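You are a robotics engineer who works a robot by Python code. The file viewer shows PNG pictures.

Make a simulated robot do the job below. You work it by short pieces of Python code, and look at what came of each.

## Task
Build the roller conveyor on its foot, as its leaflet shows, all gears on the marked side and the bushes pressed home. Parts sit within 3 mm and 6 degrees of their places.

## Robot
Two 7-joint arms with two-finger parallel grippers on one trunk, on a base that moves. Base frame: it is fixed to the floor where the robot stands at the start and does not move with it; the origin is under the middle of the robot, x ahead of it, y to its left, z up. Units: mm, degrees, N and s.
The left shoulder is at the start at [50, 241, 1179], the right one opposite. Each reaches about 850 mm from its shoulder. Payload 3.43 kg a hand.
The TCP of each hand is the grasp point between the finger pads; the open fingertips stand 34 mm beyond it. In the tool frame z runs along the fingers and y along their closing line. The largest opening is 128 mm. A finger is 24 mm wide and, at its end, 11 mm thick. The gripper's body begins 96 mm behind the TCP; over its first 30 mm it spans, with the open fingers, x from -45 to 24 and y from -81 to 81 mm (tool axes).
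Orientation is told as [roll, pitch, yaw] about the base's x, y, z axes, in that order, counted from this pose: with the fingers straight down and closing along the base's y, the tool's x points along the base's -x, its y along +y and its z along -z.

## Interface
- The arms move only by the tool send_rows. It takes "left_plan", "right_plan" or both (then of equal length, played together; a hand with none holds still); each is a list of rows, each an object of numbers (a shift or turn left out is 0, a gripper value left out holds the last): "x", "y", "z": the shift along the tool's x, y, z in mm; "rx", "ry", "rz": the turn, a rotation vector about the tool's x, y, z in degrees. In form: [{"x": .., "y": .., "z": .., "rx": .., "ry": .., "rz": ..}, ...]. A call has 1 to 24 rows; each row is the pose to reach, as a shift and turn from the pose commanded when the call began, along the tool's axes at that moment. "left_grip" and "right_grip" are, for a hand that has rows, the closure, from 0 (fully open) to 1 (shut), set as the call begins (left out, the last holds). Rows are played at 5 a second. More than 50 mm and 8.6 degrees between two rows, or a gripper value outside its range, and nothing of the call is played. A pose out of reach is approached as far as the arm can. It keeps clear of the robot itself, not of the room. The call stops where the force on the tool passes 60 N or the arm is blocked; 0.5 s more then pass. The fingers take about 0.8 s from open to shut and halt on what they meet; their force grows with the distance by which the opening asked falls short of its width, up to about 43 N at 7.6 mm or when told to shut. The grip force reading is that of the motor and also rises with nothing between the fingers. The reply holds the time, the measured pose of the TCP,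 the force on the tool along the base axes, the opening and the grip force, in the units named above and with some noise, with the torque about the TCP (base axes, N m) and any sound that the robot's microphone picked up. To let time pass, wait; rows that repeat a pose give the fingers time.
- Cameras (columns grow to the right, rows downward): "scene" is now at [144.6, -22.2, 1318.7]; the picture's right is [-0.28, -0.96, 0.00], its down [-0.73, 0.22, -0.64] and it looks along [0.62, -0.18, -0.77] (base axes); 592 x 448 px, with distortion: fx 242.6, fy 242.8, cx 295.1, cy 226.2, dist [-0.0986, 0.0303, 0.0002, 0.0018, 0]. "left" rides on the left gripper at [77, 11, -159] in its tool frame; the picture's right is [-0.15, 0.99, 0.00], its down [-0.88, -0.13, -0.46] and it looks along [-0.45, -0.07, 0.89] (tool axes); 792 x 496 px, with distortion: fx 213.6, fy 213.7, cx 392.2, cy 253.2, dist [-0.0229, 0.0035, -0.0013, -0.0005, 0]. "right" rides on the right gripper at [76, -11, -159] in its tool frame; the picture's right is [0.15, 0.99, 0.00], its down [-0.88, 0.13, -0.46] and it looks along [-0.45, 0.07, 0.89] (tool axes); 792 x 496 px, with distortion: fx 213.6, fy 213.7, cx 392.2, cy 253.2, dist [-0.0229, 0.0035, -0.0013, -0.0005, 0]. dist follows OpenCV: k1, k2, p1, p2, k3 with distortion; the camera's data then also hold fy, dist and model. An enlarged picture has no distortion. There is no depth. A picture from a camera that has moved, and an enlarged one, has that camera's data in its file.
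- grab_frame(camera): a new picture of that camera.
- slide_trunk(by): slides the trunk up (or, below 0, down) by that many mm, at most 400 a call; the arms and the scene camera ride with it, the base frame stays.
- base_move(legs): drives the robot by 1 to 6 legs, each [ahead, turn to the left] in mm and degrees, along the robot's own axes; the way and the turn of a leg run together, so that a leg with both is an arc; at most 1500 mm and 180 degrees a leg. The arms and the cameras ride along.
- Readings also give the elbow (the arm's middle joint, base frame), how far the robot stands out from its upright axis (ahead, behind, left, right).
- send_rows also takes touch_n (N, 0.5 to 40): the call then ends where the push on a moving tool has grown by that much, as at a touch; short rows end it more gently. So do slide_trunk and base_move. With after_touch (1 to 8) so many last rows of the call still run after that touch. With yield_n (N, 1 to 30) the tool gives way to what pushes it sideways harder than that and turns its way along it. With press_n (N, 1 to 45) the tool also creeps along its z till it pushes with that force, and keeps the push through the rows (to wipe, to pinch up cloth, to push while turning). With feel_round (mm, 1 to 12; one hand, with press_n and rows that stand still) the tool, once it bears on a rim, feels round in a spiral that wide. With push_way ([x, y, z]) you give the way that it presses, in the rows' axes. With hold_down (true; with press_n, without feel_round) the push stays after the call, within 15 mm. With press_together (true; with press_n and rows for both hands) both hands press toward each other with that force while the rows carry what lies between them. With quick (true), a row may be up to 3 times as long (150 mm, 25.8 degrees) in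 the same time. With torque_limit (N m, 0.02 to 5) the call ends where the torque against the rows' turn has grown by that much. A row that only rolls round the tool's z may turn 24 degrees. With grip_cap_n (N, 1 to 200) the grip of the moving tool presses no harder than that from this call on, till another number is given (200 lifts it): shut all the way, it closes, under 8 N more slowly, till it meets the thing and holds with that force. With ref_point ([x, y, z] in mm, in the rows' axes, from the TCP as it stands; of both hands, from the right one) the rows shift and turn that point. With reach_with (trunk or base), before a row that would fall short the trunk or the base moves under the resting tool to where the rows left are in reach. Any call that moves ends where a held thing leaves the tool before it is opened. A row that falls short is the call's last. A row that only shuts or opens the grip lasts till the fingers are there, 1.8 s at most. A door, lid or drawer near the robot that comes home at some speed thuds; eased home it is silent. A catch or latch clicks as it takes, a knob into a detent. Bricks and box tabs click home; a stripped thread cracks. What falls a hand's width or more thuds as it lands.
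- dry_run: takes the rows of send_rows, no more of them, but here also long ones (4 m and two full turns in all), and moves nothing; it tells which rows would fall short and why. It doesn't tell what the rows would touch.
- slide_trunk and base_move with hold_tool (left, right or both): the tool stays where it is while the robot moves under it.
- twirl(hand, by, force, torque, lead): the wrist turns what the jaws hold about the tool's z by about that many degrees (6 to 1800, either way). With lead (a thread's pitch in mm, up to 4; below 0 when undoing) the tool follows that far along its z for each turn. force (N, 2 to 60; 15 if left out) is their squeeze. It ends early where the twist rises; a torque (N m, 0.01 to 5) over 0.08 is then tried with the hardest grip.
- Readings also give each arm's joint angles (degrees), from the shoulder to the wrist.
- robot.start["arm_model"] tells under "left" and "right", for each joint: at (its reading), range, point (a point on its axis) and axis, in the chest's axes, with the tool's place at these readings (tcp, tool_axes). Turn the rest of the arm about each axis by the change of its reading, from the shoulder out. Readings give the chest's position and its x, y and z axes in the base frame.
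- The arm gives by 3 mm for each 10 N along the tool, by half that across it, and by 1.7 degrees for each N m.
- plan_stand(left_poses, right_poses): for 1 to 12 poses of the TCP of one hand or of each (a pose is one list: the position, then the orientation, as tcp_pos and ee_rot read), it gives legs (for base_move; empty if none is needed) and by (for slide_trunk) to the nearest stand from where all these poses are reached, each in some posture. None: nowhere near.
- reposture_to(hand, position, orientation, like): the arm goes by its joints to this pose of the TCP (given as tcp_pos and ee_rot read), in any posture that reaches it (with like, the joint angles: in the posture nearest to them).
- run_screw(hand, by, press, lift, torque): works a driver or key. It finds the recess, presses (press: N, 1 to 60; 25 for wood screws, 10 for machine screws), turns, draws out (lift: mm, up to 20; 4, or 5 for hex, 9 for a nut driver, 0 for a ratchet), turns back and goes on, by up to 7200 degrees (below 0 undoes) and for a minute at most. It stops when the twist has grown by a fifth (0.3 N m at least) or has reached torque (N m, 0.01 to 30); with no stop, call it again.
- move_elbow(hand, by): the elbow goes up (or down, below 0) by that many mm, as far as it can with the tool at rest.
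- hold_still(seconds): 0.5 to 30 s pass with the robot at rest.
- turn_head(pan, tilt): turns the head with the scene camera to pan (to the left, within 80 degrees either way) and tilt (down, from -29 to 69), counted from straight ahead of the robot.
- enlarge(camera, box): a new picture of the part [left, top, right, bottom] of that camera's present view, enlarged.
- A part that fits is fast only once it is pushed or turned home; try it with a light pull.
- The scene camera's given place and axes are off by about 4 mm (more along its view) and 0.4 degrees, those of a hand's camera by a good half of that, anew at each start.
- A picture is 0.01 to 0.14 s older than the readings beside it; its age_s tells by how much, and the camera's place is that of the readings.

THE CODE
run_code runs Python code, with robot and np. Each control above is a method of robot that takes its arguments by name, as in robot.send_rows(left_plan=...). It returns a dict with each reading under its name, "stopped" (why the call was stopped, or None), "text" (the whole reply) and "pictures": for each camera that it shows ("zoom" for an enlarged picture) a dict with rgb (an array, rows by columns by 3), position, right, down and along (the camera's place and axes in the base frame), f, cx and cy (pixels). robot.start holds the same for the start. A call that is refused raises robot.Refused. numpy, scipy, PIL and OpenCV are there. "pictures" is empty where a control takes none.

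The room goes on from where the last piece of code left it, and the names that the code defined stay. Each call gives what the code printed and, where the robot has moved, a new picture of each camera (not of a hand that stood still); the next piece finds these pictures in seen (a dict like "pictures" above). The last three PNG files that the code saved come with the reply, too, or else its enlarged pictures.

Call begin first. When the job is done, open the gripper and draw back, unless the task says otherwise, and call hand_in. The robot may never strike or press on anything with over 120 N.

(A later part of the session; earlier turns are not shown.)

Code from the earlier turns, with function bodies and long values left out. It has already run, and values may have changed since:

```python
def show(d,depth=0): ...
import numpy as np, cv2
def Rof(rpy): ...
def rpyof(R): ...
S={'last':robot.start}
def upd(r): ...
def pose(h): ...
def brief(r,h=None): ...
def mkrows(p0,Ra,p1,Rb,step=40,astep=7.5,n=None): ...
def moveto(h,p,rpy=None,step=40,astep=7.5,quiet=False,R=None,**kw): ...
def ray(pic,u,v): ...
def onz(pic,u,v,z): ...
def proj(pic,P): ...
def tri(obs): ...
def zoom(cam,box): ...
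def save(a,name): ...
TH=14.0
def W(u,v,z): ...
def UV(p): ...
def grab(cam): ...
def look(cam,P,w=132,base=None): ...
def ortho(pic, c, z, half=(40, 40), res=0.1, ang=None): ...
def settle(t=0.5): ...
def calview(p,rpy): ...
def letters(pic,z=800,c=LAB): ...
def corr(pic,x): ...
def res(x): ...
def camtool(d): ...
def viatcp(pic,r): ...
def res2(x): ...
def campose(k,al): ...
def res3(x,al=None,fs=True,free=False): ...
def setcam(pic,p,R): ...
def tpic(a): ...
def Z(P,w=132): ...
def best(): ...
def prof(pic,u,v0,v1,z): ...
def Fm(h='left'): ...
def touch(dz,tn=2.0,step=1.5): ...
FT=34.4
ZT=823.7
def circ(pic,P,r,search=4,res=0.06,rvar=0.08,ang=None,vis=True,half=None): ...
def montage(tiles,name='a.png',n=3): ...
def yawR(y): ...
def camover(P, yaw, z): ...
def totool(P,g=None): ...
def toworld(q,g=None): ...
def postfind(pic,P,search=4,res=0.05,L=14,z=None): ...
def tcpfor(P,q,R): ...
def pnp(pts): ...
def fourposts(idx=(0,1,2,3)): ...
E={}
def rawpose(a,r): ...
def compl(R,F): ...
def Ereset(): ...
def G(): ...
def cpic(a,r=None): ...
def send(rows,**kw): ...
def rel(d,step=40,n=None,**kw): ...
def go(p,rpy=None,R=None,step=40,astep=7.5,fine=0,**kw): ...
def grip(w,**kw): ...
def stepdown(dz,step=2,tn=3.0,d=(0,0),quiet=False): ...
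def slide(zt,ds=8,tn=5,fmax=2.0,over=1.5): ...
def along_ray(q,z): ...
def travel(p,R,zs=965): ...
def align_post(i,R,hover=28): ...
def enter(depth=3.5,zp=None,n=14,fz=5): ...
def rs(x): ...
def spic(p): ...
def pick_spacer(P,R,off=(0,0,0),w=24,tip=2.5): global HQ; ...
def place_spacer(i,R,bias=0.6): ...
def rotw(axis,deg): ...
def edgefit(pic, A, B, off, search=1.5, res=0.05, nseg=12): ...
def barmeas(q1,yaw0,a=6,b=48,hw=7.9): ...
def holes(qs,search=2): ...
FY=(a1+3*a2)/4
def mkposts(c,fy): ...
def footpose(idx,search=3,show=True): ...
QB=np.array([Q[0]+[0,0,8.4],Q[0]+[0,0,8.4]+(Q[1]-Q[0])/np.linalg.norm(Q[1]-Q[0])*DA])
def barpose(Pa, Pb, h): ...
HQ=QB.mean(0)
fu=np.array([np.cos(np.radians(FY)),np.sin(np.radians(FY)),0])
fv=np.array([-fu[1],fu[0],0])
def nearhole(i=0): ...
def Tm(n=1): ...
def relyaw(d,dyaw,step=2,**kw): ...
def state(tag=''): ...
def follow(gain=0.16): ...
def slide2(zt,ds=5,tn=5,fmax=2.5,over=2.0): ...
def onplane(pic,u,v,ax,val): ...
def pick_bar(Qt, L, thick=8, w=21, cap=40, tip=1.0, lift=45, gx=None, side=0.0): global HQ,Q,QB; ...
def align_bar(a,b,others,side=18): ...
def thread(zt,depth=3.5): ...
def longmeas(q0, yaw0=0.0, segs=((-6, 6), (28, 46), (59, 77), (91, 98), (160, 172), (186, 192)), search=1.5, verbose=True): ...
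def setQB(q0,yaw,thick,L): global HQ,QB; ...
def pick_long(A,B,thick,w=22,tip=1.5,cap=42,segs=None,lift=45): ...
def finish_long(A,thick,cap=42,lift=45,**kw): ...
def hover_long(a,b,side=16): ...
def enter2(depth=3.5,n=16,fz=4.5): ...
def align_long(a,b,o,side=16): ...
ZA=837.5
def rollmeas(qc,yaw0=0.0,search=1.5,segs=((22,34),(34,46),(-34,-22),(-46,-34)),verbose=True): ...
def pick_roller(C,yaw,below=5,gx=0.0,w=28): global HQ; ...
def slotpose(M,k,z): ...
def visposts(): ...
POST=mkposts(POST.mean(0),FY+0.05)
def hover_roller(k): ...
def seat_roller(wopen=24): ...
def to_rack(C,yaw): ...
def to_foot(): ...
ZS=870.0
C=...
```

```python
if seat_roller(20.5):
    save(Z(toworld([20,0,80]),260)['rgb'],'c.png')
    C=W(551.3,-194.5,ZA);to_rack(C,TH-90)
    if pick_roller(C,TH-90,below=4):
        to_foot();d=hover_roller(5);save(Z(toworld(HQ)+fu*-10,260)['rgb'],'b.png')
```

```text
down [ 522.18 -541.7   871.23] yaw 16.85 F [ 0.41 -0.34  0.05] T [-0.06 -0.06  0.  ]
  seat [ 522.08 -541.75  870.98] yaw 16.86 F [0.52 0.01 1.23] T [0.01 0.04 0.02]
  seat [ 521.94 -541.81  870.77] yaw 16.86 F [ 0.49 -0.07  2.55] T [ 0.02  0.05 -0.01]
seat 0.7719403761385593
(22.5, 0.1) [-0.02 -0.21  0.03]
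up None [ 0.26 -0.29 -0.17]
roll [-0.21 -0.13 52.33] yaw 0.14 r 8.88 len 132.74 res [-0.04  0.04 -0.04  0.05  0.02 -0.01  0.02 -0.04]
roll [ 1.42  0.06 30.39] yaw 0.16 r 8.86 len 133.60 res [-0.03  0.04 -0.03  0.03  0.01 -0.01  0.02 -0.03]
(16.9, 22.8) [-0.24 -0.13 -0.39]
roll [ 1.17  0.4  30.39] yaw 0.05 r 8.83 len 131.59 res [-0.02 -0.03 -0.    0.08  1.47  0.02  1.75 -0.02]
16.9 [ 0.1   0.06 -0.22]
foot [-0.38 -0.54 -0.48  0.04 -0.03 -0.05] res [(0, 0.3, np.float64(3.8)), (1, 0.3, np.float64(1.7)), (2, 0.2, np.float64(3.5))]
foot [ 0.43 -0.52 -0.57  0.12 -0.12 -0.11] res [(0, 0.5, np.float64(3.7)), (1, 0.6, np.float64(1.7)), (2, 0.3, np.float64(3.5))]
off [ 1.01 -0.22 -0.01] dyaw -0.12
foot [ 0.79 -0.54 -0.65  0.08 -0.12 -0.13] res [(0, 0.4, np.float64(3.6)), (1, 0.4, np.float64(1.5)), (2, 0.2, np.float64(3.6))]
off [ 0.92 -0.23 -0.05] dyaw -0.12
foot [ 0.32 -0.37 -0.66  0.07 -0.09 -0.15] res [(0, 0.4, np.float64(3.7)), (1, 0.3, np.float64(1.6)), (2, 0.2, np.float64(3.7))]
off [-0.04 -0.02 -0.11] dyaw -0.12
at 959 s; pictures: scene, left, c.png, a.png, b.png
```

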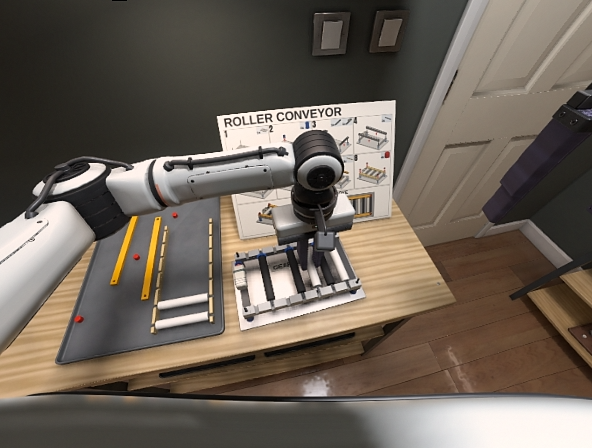

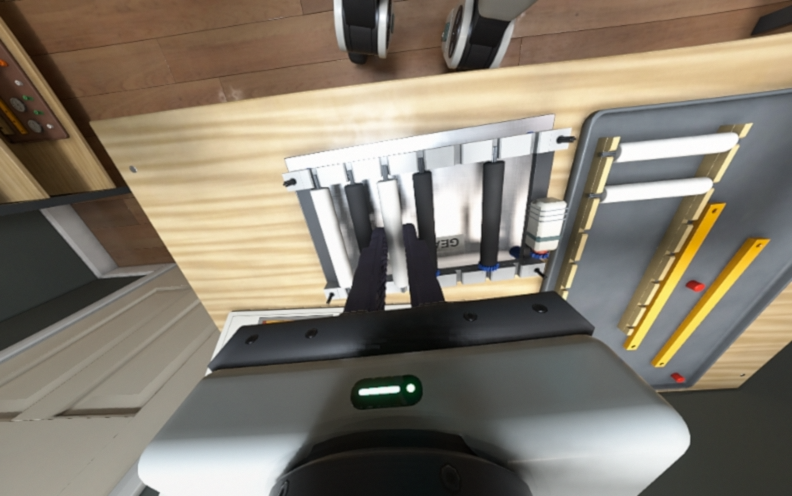

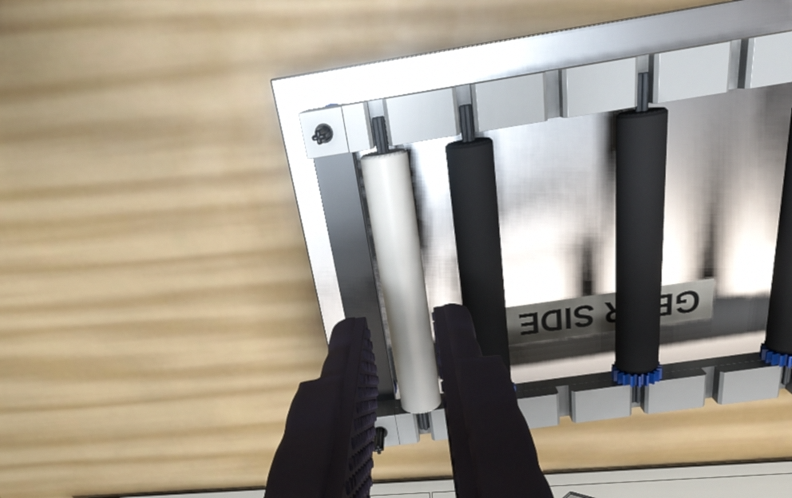

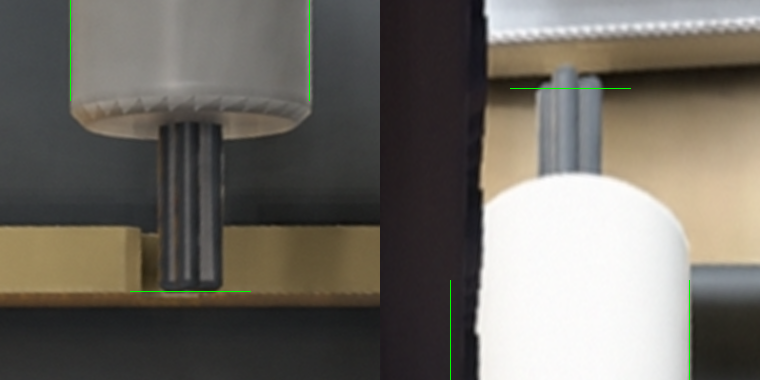

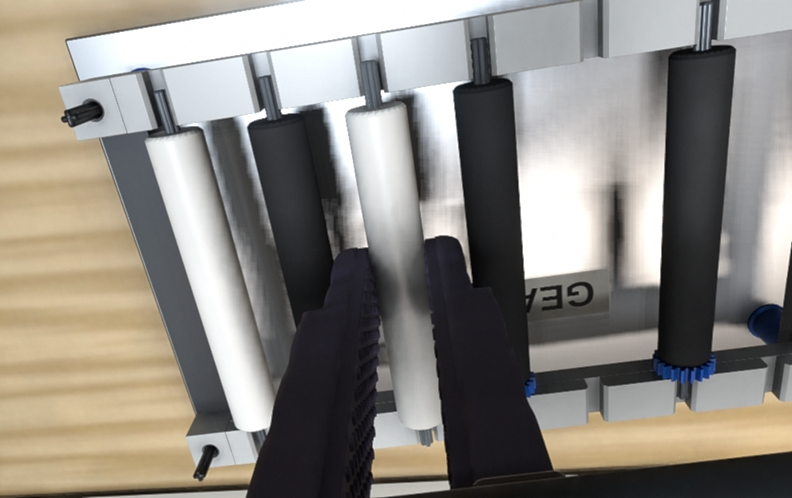

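```python
ZS=870.2
if seat_roller(21.3):
    print(S['last']['left_gripper_width'])
    save(Z(toworld([20,0,80]),260)['rgb'],'c.png')
    C=W(509.5,-194.5,ZA);to_rack(C,TH-90)
    if pick_roller(C,TH-90,below=4):
        to_foot();d=hover_roller(3);save(Z(toworld(HQ)+fu*-10,260)['rgb'],'b.png')
```

```text
down [ 519.37 -478.83  871.2 ] yaw 16.81 F [-0.11  0.17  0.25] T [ 0.02 -0.03  0.  ]
  seat [ 519.31 -478.82  870.47] yaw 16.84 F [-0.16 -0.08  0.24] T [ 0.02  0.   -0.03]
  seat [ 519.35 -478.89  870.06] yaw 16.84 F [ 0.01 -0.07  1.11] T [ 0.03 -0.02 -0.01]
  seat [ 519.35 -478.94  869.9 ] yaw 16.85 F [-0.19 -0.12  2.99] T [-0.01  0.    0.01]
seat -0.299175802533
(21.4, 0.1) [-0.13 -0.3  -0.02]
up None [ 0.08  0.16 -0.5 ]
21.4
roll [-0.03 -0.25 52.01] yaw 0.10 r 8.90 len 134.48 res [-0.03  0.03 -0.03  0.04  0.02 -0.01  0.02 -0.03]
roll [ 0.14  0.89 30.53] yaw 0.13 r 8.83 len 132.72 res [-0.03  0.03 -0.02  0.02  0.02 -0.01  0.01 -0.02]
(16.9, 23.1) [ 0.19  0.25 -0.08]
roll [ 0.52  0.41 30.53] yaw 0.11 r 8.85 len 133.37 res [-0.01  0.02 -0.01  0.01  1.41  0.02  1.77 -0.03]
16.9 [ 0.08 -0.17  0.07]
foot [ 0.5   0.51 -1.32  0.12 -0.05  0.02] res [(0, 0.2, np.float64(3.3)), (1, 0.3, np.float64(3.2)), (2, 0.4, np.float64(3.9))]
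foot [ 1.23  0.59 -1.54  0.06 -0.05 -0.11] res [(0, 0.2, np.float64(3.3)), (2, 0.3, np.float64(3.9))]
off [ 1.2   0.07 -0.9 ] dyaw -0.28
foot [ 0.7   0.64 -1.02  0.05 -0.04  0.08] res [(0, 0.1, np.float64(3.4)), (2, 0.2, np.float64(4.0))]
off [ 0.02  0.17 -1.12] dyaw -0.28
foot [ 0.44  0.6  -0.71  0.04 -0.03 -0.09] res [(0, 0.1, np.float64(3.4)), (2, 0.2, np.float64(4.1))]
off [-0.03  0.11 -1.2 ] dyaw -0.28
foot [ 0.59  0.69 -0.66  0.03 -0.03  0.2 ] res [(0, 0.1, np.float64(3.5)), (2, 0.2, np.float64(4.0))]
off [-0.04  0.1  -1.21] dyaw 0.19
at 1003 s; pictures: scene, left, c.png, a.png, b.png
```

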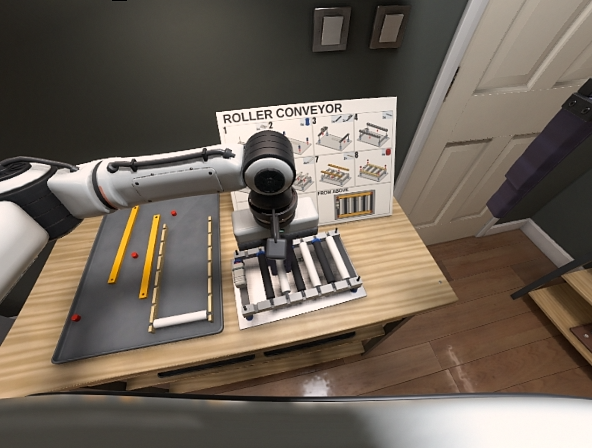

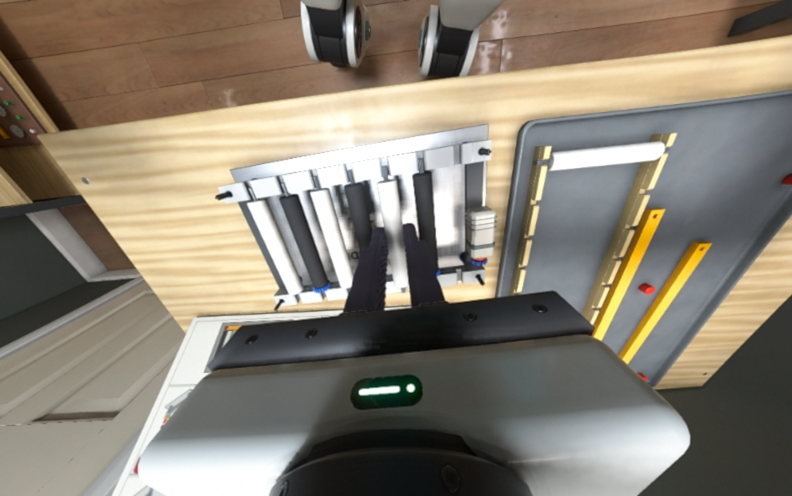

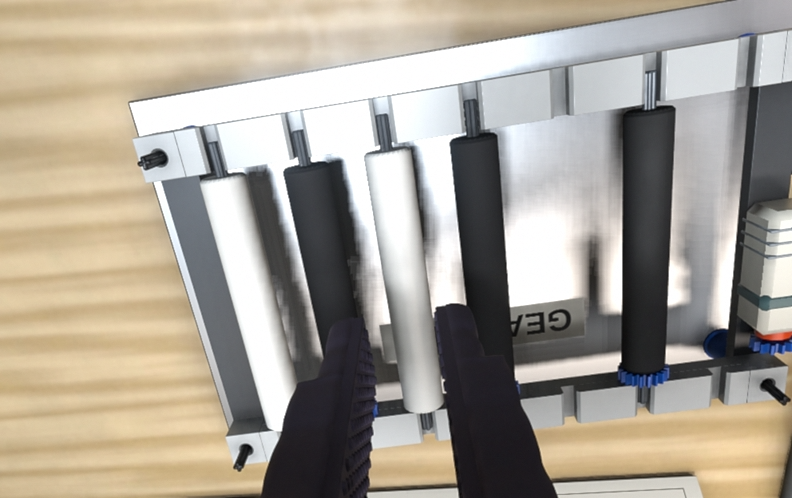

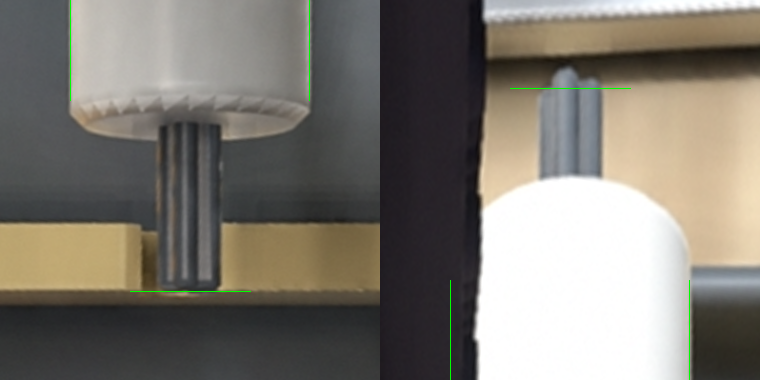

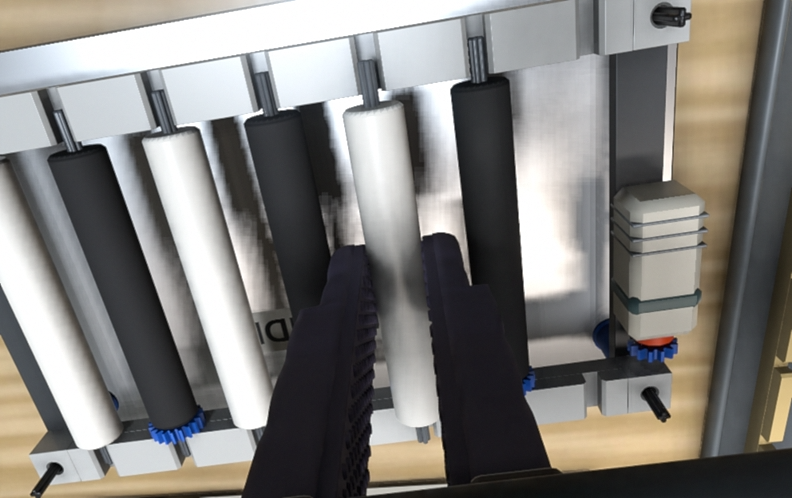

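```python
def pick_roller_off(C,yaw,gx=33,below=4,w=28):
    global HQ
    sg=((46,51),(6,18),(-22,-10),(-38,-26))
    grip(w);R=yawR(yaw);C=np.array([C[0],C[1],ZA])
    go(C+R[:,0]*gx+[0,0,18+FT],R=R,step=20)
    q,yw=rollmeas(totool(C),0,search=3,segs=sg);C=toworld(q);R=yawR(rpyof(E['R'])[2]+yw)
    r=go(C+R[:,0]*gx+[0,0,-below+FT],R=R,step=3,touch_n=3)
    if r['stopped']: return False
    q,yw=rollmeas(totool(C),0,search=2.5,segs=sg);C=toworld(q)
    print(grip(0,grip_cap_n=35),Fm())
    r=rel([0,0,12],step=3,touch_n=4)
    if r['stopped']: print('lift stopped',Fm());return False
    rel([0,0,30],step=15)
    q[1]=0.4;q,yw=rollmeas(q,0,segs=sg);save(S['vis'],'a.png');HQ=q;S['q']=(q,yw);print(S['last']['left_gripper_width'],Fm())
    return True
if seat_roller(21.3):
    C=W(467.8,-194.5,ZA);to_rack(C+W(10,33,0),TH-90)
    if pick_roller_off(C,TH-90):
        save(Z(toworld(HQ+[20,0,0]),260)['rgb'],'b.png');print(S['last']['left_joint angles'])
```

```text
down [ 516.51 -415.01  871.38] yaw 16.72 F [ 0.12 -0.12 -0.04] T [ 0.01 -0.    0.02]
  seat [ 516.34 -415.01  870.56] yaw 16.69 F [ 0.2   0.07 -0.01] T [0.   0.01 0.05]
  seat [ 516.25 -415.05  870.43] yaw 16.67 F [ 0.26 -0.29  2.21] T [0.02 0.   0.04]
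seat 0.22577178127926345
(20.8, 0.1) [-0.21  0.18  0.07]
up None [-0.17  0.17 -0.14]
roll [-30.4   -0.08  52.61] yaw -0.03 r 8.83 len 132.32 res [-0.01  0.03 -0.01 -0.02  0.01  0.01  0.    0.  ]
roll [-34.38   1.27  29.88] yaw -0.05 r 8.81 len 129.80 res [-0.01  0.92  0.01 -0.01  0.01  0.01 -0.01 -0.  ]
(16.7, 29.7) [ 0.28 -0.2   0.16]
roll [-33.15  -0.27  29.88] yaw -0.97 r 8.76 len 133.42 res [-0.02  0.21  0.81 -0.03  0.36 -0.74  0.01 -0.97]
16.7 [-0.18  0.39 -0.4 ]
[68.6, 76.5, -80.5, 140.2, 78.3, -86.7, -14.0]
at 1030 s; pictures: scene, left, a.png, b.png
```

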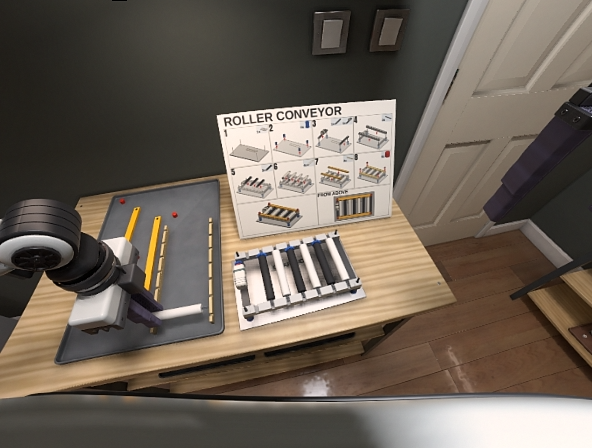

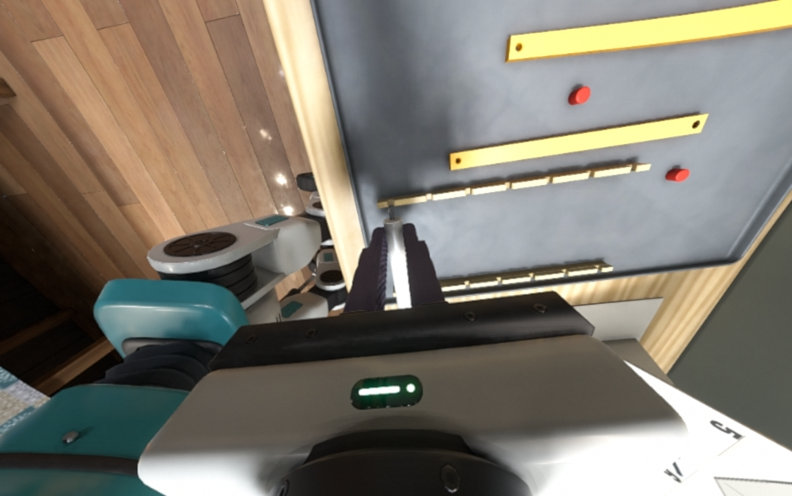

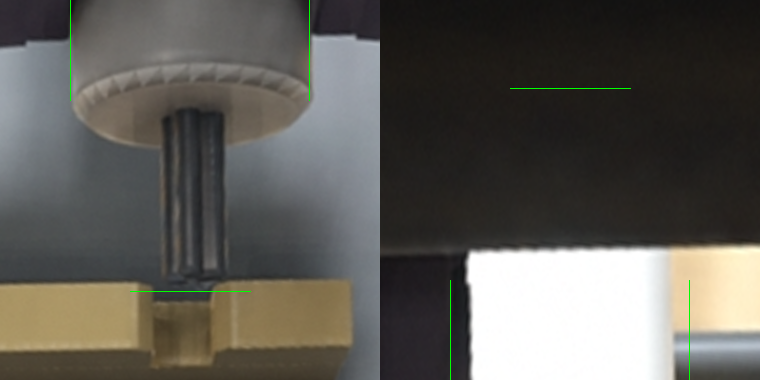

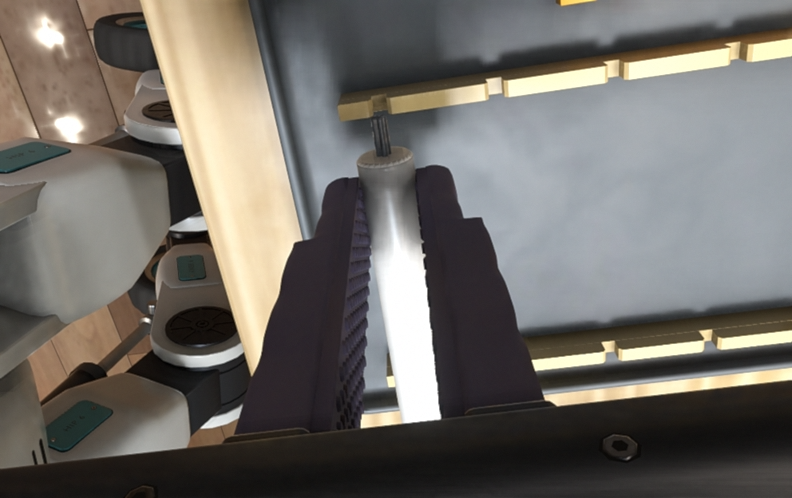

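```python
HQ=np.array([-34.0,0.4,29.9]);S['q']=(HQ,0.0)
go(W(500,-175,960),step=25);go(W(540,-260,965),[0,0,FY]);go(W(500,-350,965))
d=hover_roller(1);save(Z(toworld(HQ+[20,10,0]),220)['rgb'],'b.png');save(zoom('scene',[205,235,305,325])['rgb'],'a.png')
```

```text
foot [-0.38 -0.3   0.28 -0.03  0.01 -0.14] res [(0, 0.0, np.float64(2.8)), (2, 0.1, np.float64(3.4))]
  STOPPED stopped in row 3 (left hand): the force on the tool changed by as much as was asked; the c [ 0.35 -0.33  0.3 ] [ 479.03 -353.82  912.63]
foot [-0.86  0.1  -0.41  0.04 -0.01 -0.05] res [(0, 0.0, np.float64(2.8)), (2, 0.1, np.float64(3.4))]
off [-0.87 -0.4  -1.94] dyaw 0.01
foot [-0.68  0.75  0.03 -0.    0.    0.01] res [(0, 0.0, np.float64(2.8)), (2, 0.0, np.float64(3.5))]
off [ 0.35  0.41 -1.66] dyaw -0.00
at 1043 s; pictures: scene, left, b.png, a.png
```

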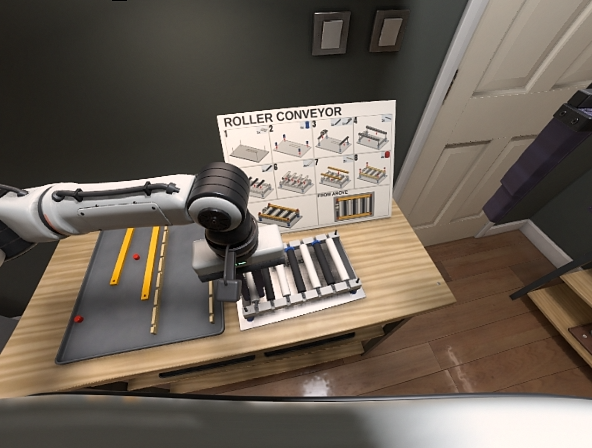

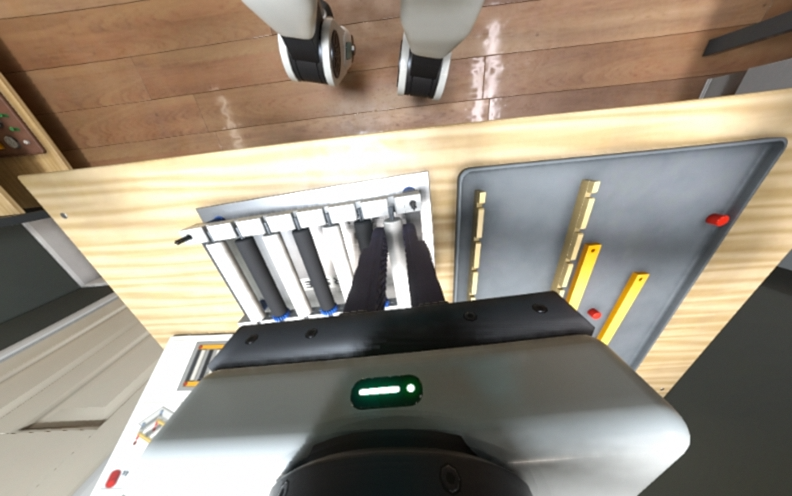

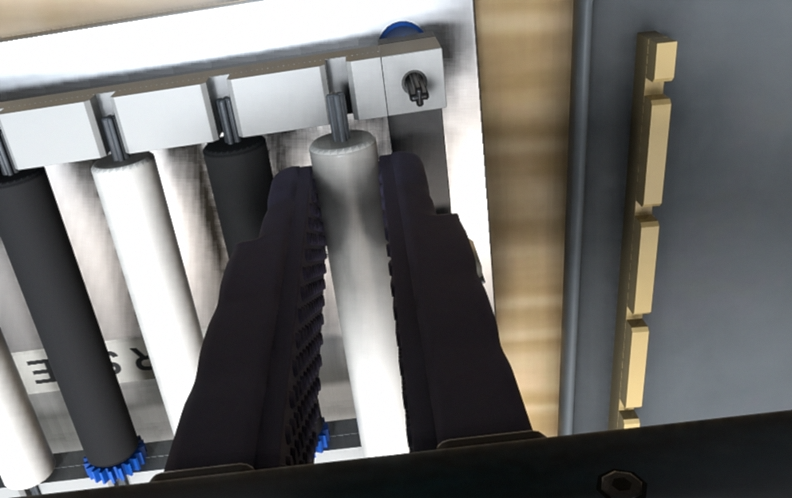

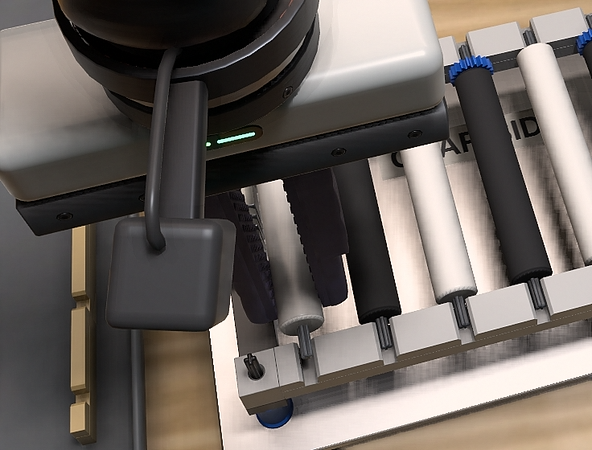

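```python
for n in range(8):
    rel([0,0,-0.7]);Tq=Tm(3);print(UV(toworld(HQ)),'F',UV(Fm()),'T',UV(Tq))
    if Fm()[2]>2.5: break
g=grab('right');save(look('right',toworld(HQ),110,g)['rgb'],'a.png')
```

```text
[ 511.99 -351.86  882.51] F [ 0.16  0.03 -0.07] T [ 0.01  0.01 -0.02]
[ 512.11 -351.88  881.68] F [ 0.03 -0.06  0.07] T [0.01 0.   0.01]
[ 512.23 -351.79  880.7 ] F [-0.68  0.08 -0.36] T [-0.02  0.03  0.  ]
[ 512.39 -351.78  879.73] F [-0.4  -0.14  0.33] T [-0.    0.01  0.  ]
[ 512.53 -351.77  878.93] F [-0.05  0.14 -0.24] T [0.   0.   0.01]
[ 512.57 -351.68  878.11] F [ 0.39 -0.14 -0.21] T [ 0.01  0.01 -0.  ]
[ 512.52 -351.58  877.26] F [ 0.07 -0.11 -0.22] T [-0.03 -0.01  0.01]
[ 512.48 -351.5   876.52] F [ 0.21 -0.15  0.02] T [ 0.02 -0.02  0.  ]
at 1058 s; pictures: scene, left, a.png
```

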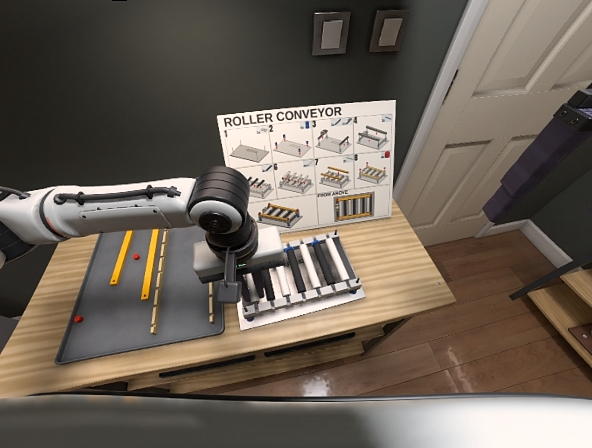

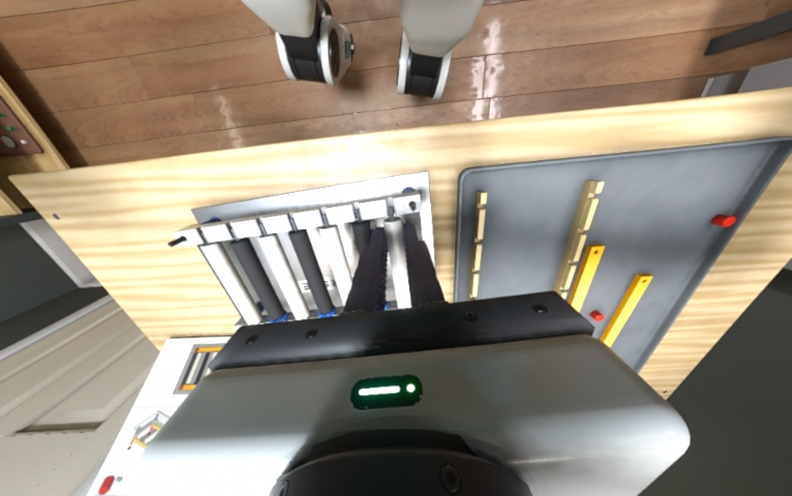

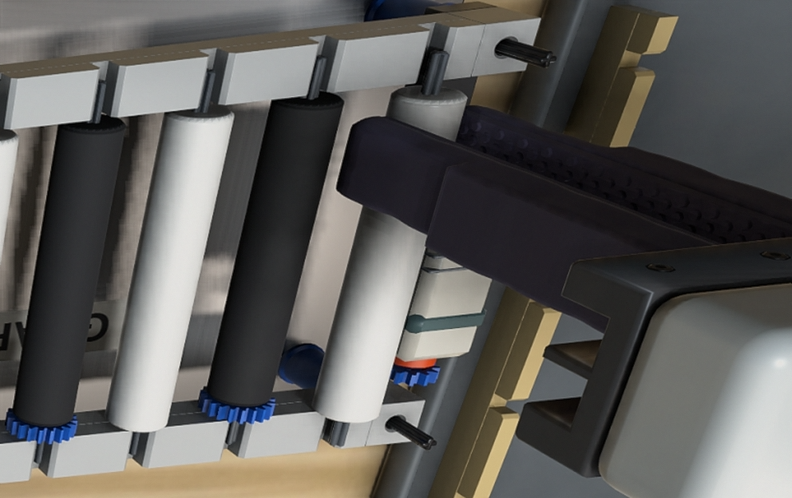

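```python
ok=seat_roller(21.3);print(ok)
if ok:
    go([E['p'][0],E['p'][1],960],step=25);grip(128);go(W(585,-447,950),[0,0,FY])
    c=POST.mean(0);z=Z([c[0],c[1],872],300);save(ortho(z,c,872,half=(135,80),res=0.2,ang=FY)[0],'a.png')
    save(zoom('scene',[225,222,375,335])['rgb'],'b.png')
```

```text
down [ 512.45 -351.37  871.09] yaw 16.88 F [-0.18  1.03 -0.14] T [0.01 0.04 0.04]
  seat [ 512.45 -351.26  870.7 ] yaw 16.88 F [0.08 0.61 1.18] T [0.02 0.05 0.04]
  seat [ 512.46 -351.31  870.31] yaw 16.88 F [0.28 0.15 2.4 ] T [0.02 0.08 0.01]
seat 0.10574903310043737
(21.7, 0.1) [-0.06  0.13 -0.02]
up None [ 0.1  -0.11 -0.32]
True
at 1073 s; pictures: scene, left, a.png, b.png
```

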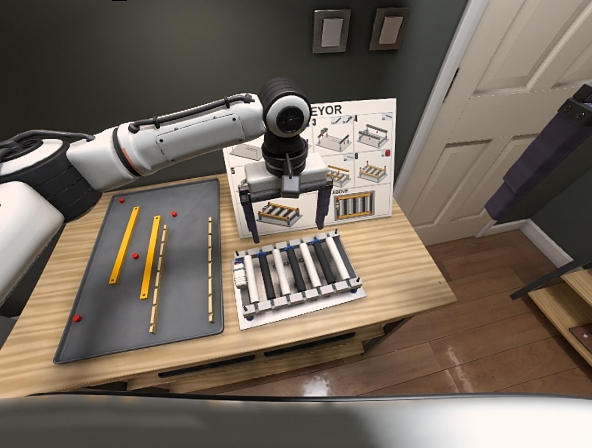

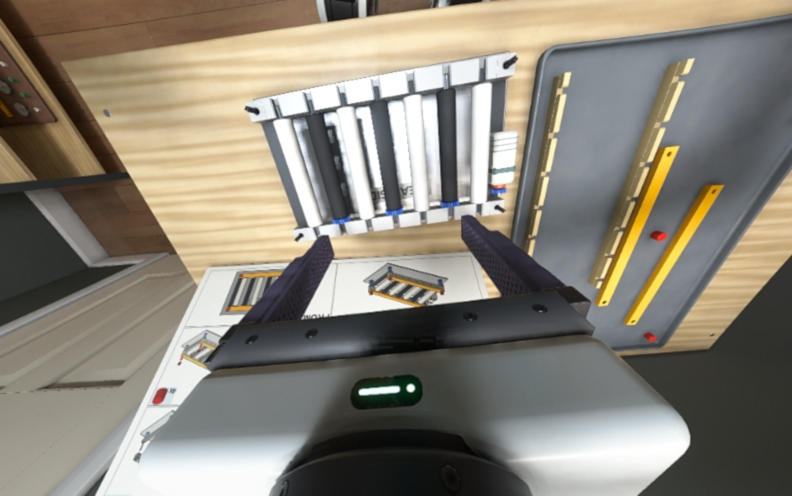

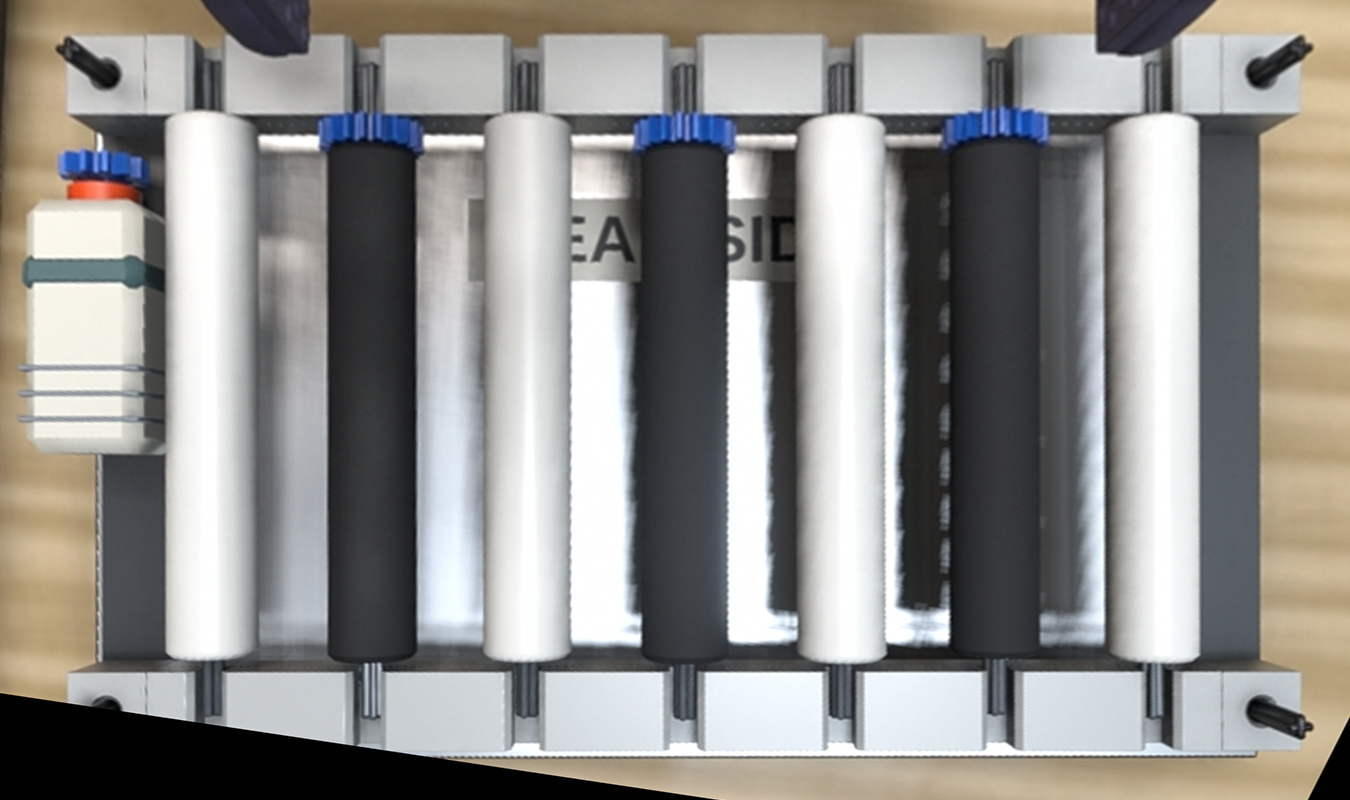

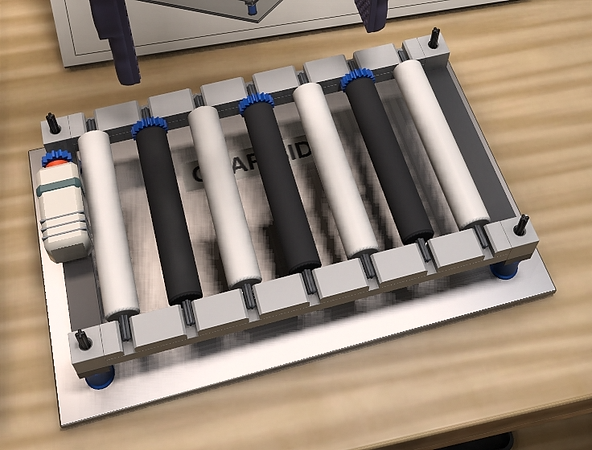

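```python
grip(40)
go(W(580,-280,965));go(W(657,-101,930),[0,0,TH])
Q,T0=holes([totool(W(542,-101.3,ZT+8)),totool(W(772.6,-101.7,ZT+8))],search=3.5)
A,B=toworld(Q[0]),toworld(Q[1]);print(UV(A),UV(B))
print(pick_long(A,B,8,w=24,tip=1.6))
save(Z(toworld([40,0,20]),330)['rgb'],'b.png')
```

```text
holes [117.83  -2.04  96.95] [-111.09   -0.61   95.83] len 228.93 yaw -0.36
[ 542.86 -101.28  831.7 ] [ 771.78 -100.67  831.7 ]
long [112.21   2.08  51.09] yaw -0.17 hw 7.87 res [ 0.   -0.04  0.03 -0.04  0.02  0.03  0.    0.02 -0.04  0.   -0.02  0.01]
down [ 657.77 -102.02  859.99] [ 0.19  0.07 -0.14]
(14.8, 42.7) [0.05 0.24 0.03]
long [114.8    0.64  28.19] yaw -0.12 hw 7.85 res [ 0.02  0.    0.02 -0.02 -0.   -0.   -0.04 -0.01  1.27  0.   -1.43  0.02]
[ 0.01 -0.2  -0.39] [-0.02, 0.0, 0.02] 14.8
long [114.81   0.5   28.19] yaw -0.09 hw 7.81 res [ 0.02 -0.01  0.04 -0.05  0.02  0.   -0.05 -0.01  1.5   0.01 -0.04  0.06]
True
at 1089 s; pictures: scene, left, a.png, b.png
```

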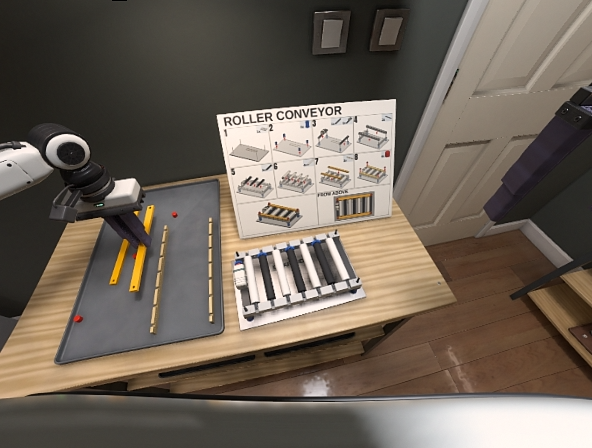

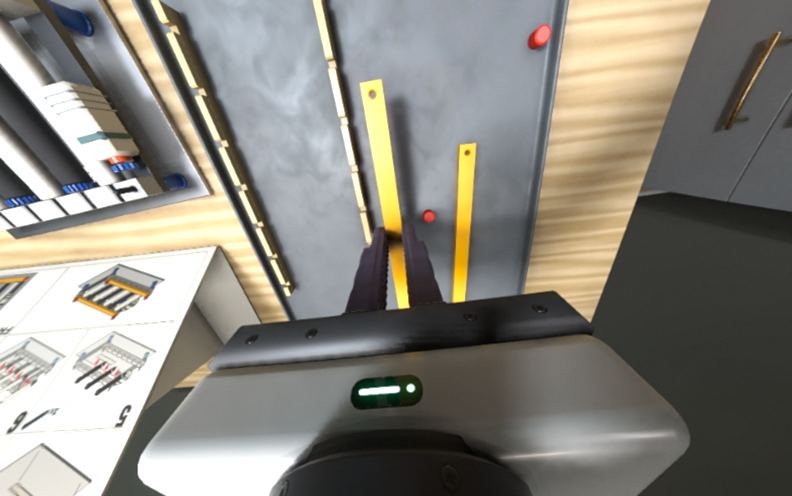

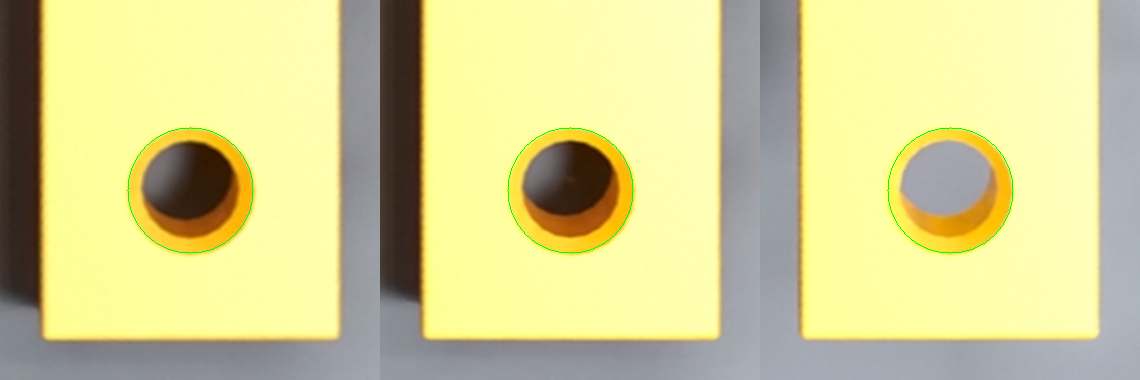

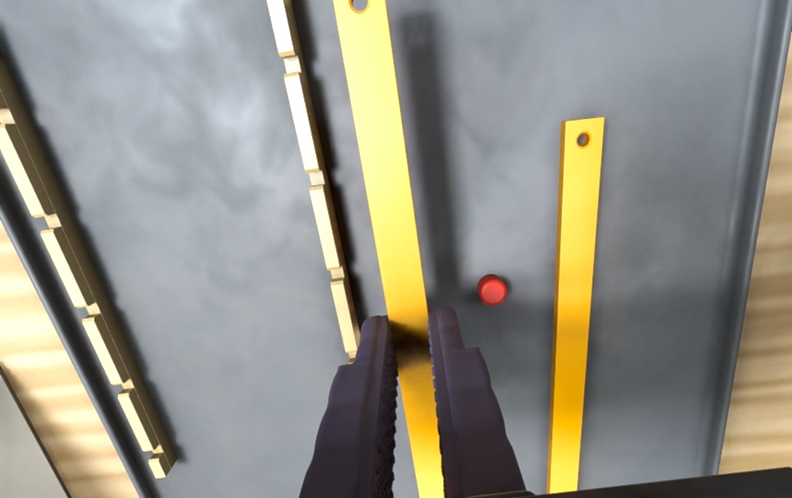

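```python
go(W(650,-100,965),step=25);go(W(610,-150,965),[0,0,FY-90]);go(W(590,-330,965))
d=align_long(1,3,0);print(S['last']['left_joint angles'])
Pq=toworld(QB[0]);montage([cv2.resize(ortho(Z(Pq),Pq,Pq[2],half=(10,10),res=0.05,ang=FY)[0],(500,500))],'b.png')
```

```text
foot [ 0.91  0.98 -0.32 -0.02 -0.03  0.04] res [(1, 0.1, np.float64(2.6)), (0, 0.2, np.float64(3.4))]
[array([-14.61,   0.08, -10.65]), array([-14.01,   0.11, -10.57])]
by other post [array([ 0.09,  0.39, -3.47]), array([-0.38,  0.36, -3.47])] 3.4
[80.8, 15.6, -83.5, 89.3, 81.1, -93.8, -1.6]
at 1100 s; pictures: scene, left, a.png, b.png
```

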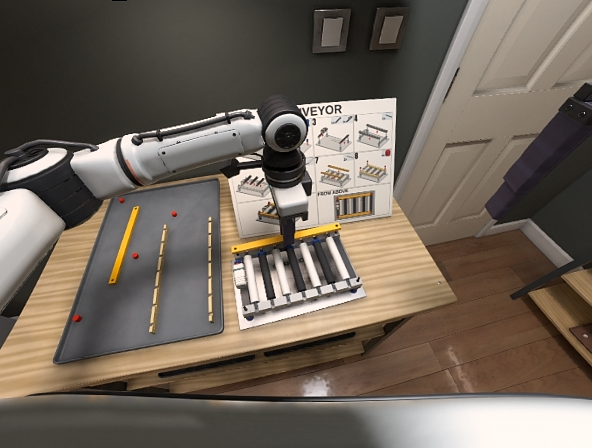

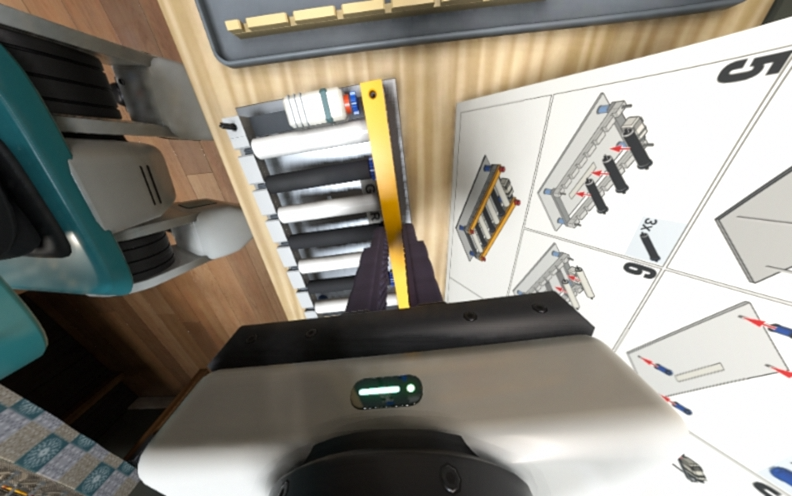

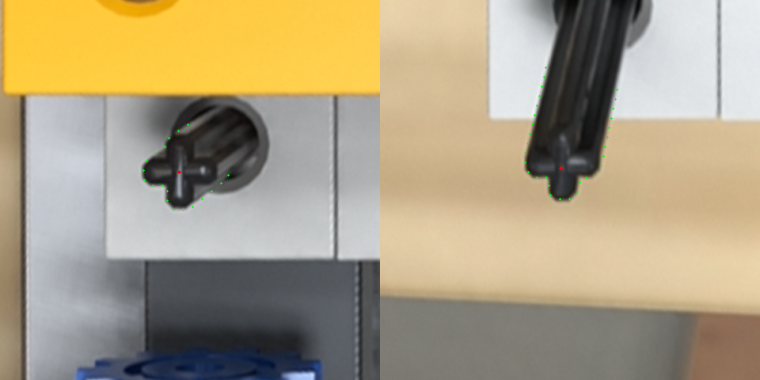

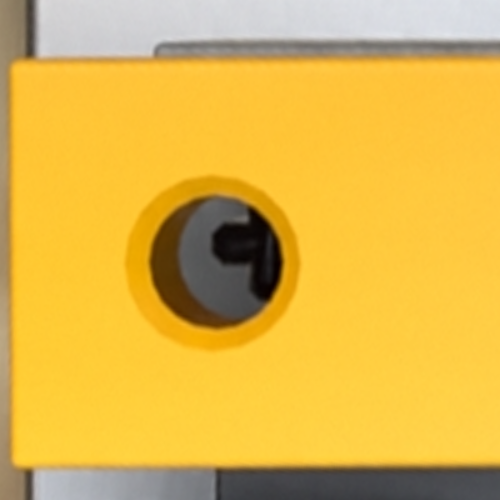

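```python
def lower_cap(ztip):
    stepdown(6.5,step=1,tn=2.2);state()
    if not enter2(4.5): print('not entered');return False
    for n in range(8):
        F,lat,dy=follow(0.13);rem=E['p'][2]-FT-ztip
        if rem<0.3 or F[2]>1.5: break
        relyaw([lat[0],lat[1],-min(1.2,rem)],dy);state('cap')
    q,yw=longmeas(*S['q'])
    return True
ok=lower_cap(881.5)
save(zoom('scene',[215,225,285,278])['rgb'],'a.png');save(zoom('scene',[295,210,365,263])['rgb'],'b.png')
```

```text
down 6.5 STOP [ 582.02 -443.28  887.59] F [-0.14  0.11 -0.29] T [0.03, 0.03, 0.01]
   [ 582.02 -443.28  887.59] yaw -72.98 F [-0.11  0.14 -0.29] T [0.04 0.02 0.01]
  enter [ 581.75 -443.19  887.07] yaw -72.93 F [-0.97  0.03  0.83] T [-0.21 -0.   -0.18]
  enter [ 581.71 -442.96  885.95] yaw -73.02 F [-1.22  0.02  0.23] T [ 0.    0.   -0.02]
  enter [ 581.7  -443.14  885.28] yaw -73.02 F [-0.76 -1.64 -0.38] T [-0.04  0.02 -0.02]
  enter [ 581.7  -443.21  884.84] yaw -73.03 F [-0.36 -0.47  0.  ] T [-0.04  0.01  0.01]
  enter [ 581.71 -443.24  884.38] yaw -73.04 F [-0.04 -0.45 -0.23] T [-0.   -0.02 -0.04]
  enter [ 581.64 -443.26  883.85] yaw -73.04 F [-0.33 -0.32 -0.04] T [ 0.04 -0.01 -0.01]
  cap [ 581.74 -443.22  882.68] yaw -73.04 F [-0.13 -0.11 -0.07] T [0.   0.   0.03]
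  cap [ 581.71 -443.23  881.51] yaw -73.06 F [ 0.04 -0.09 -0.21] T [-0.01 -0.01  0.01]
  cap [ 581.77 -443.19  880.39] yaw -73.06 F [ 0.19  0.01 -0.47] T [0. 0. 0.]
  cap [ 581.78 -443.16  879.78] yaw -73.05 F [-0.01 -0.14 -0.14] T [0.03 0.   0.01]
long [115.67   0.5   28.19] yaw -0.04 hw 7.84 res [-0.27  0.03 -0.26  0.04  0.   -0.02  0.06 -0.06  1.28  0.01  1.75 -0.02]
at 1118 s; pictures: scene, left, a.png, b.png
```

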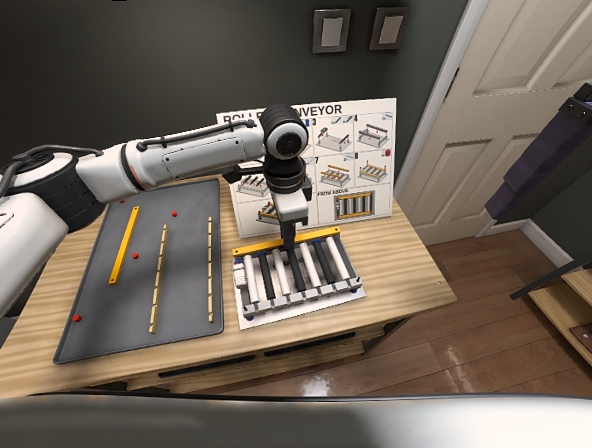

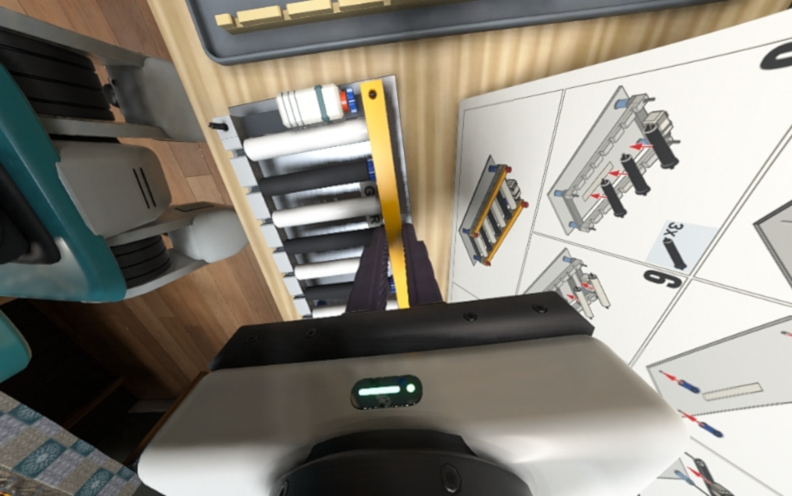

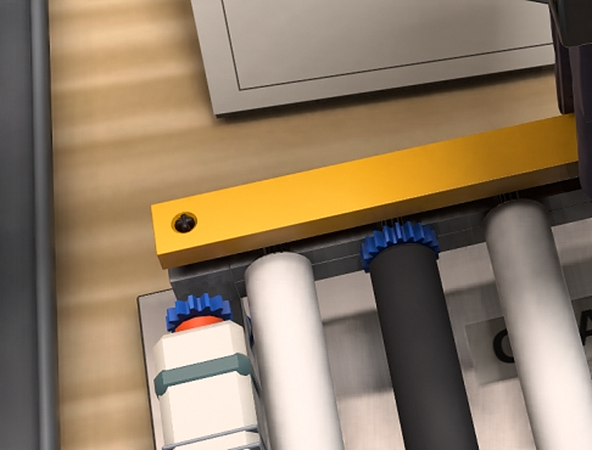

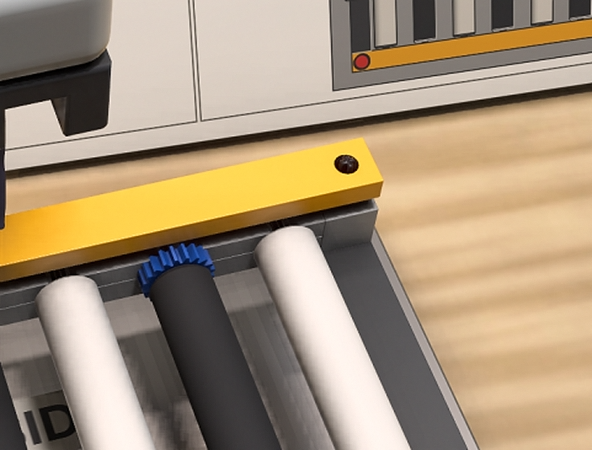

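```python
print(grip(24));r=rel([0,0,50],step=12,touch_n=5)
za=zoom('scene',[215,225,285,278])['rgb'];zb=zoom('scene',[295,210,365,263])['rgb'];save(np.hstack([za,zb]),'c.png')
go([E['p'][0],E['p'][1],965],step=25);grip(40)
go(W(590,-280,965),[0,0,TH-40]);go(W(700,-30,935),[0,0,TH-3.3])
Q,T0=holes([totool(W(593.3,-18.8,ZT+8)),totool(W(824,-31.5,ZT+8))],search=3.5)
A,B=toworld(Q[0]),toworld(Q[1]);print(UV(A),UV(B))
print(pick_long(A,B,8,w=24,tip=1.6))
```

```text
(23.4, 0.0)
holes [105.79   4.84 102.84] [-124.11    6.62  102.77] len 229.91 yaw -0.44
[595.33 -19.25 831.7 ] [824.91 -31.53 831.7 ]
long [114.66   1.5   50.93] yaw -0.07 hw 7.87 res [ 0.02 -0.02  0.   -0.02  0.03  0.   -0.01 -0.   -0.01  0.02 -0.04  0.02]
down [710.87 -23.58 859.49] [ 0.2  -0.03 -0.05]
(14.8, 42.5) [-0.13  0.32  0.85]
long [114.95   0.21  27.92] yaw 0.11 hw 7.83 res [ 0.01  0.01 -0.   -0.02  0.01  0.01 -0.02 -0.01  1.74  0.01 -1.21  0.01]
[ 0.1  -0.4  -0.21] [-0.01, -0.04, -0.01] 14.8
long [114.97   0.24  27.92] yaw 0.09 hw 7.83 res [-0.02  0.03  0.16 -0.03 -0.05  0.01  0.1  -0.03 -0.72 -0.01 -1.8   0.02]
True
at 1138 s; pictures: scene, left, c.png, a.png
```

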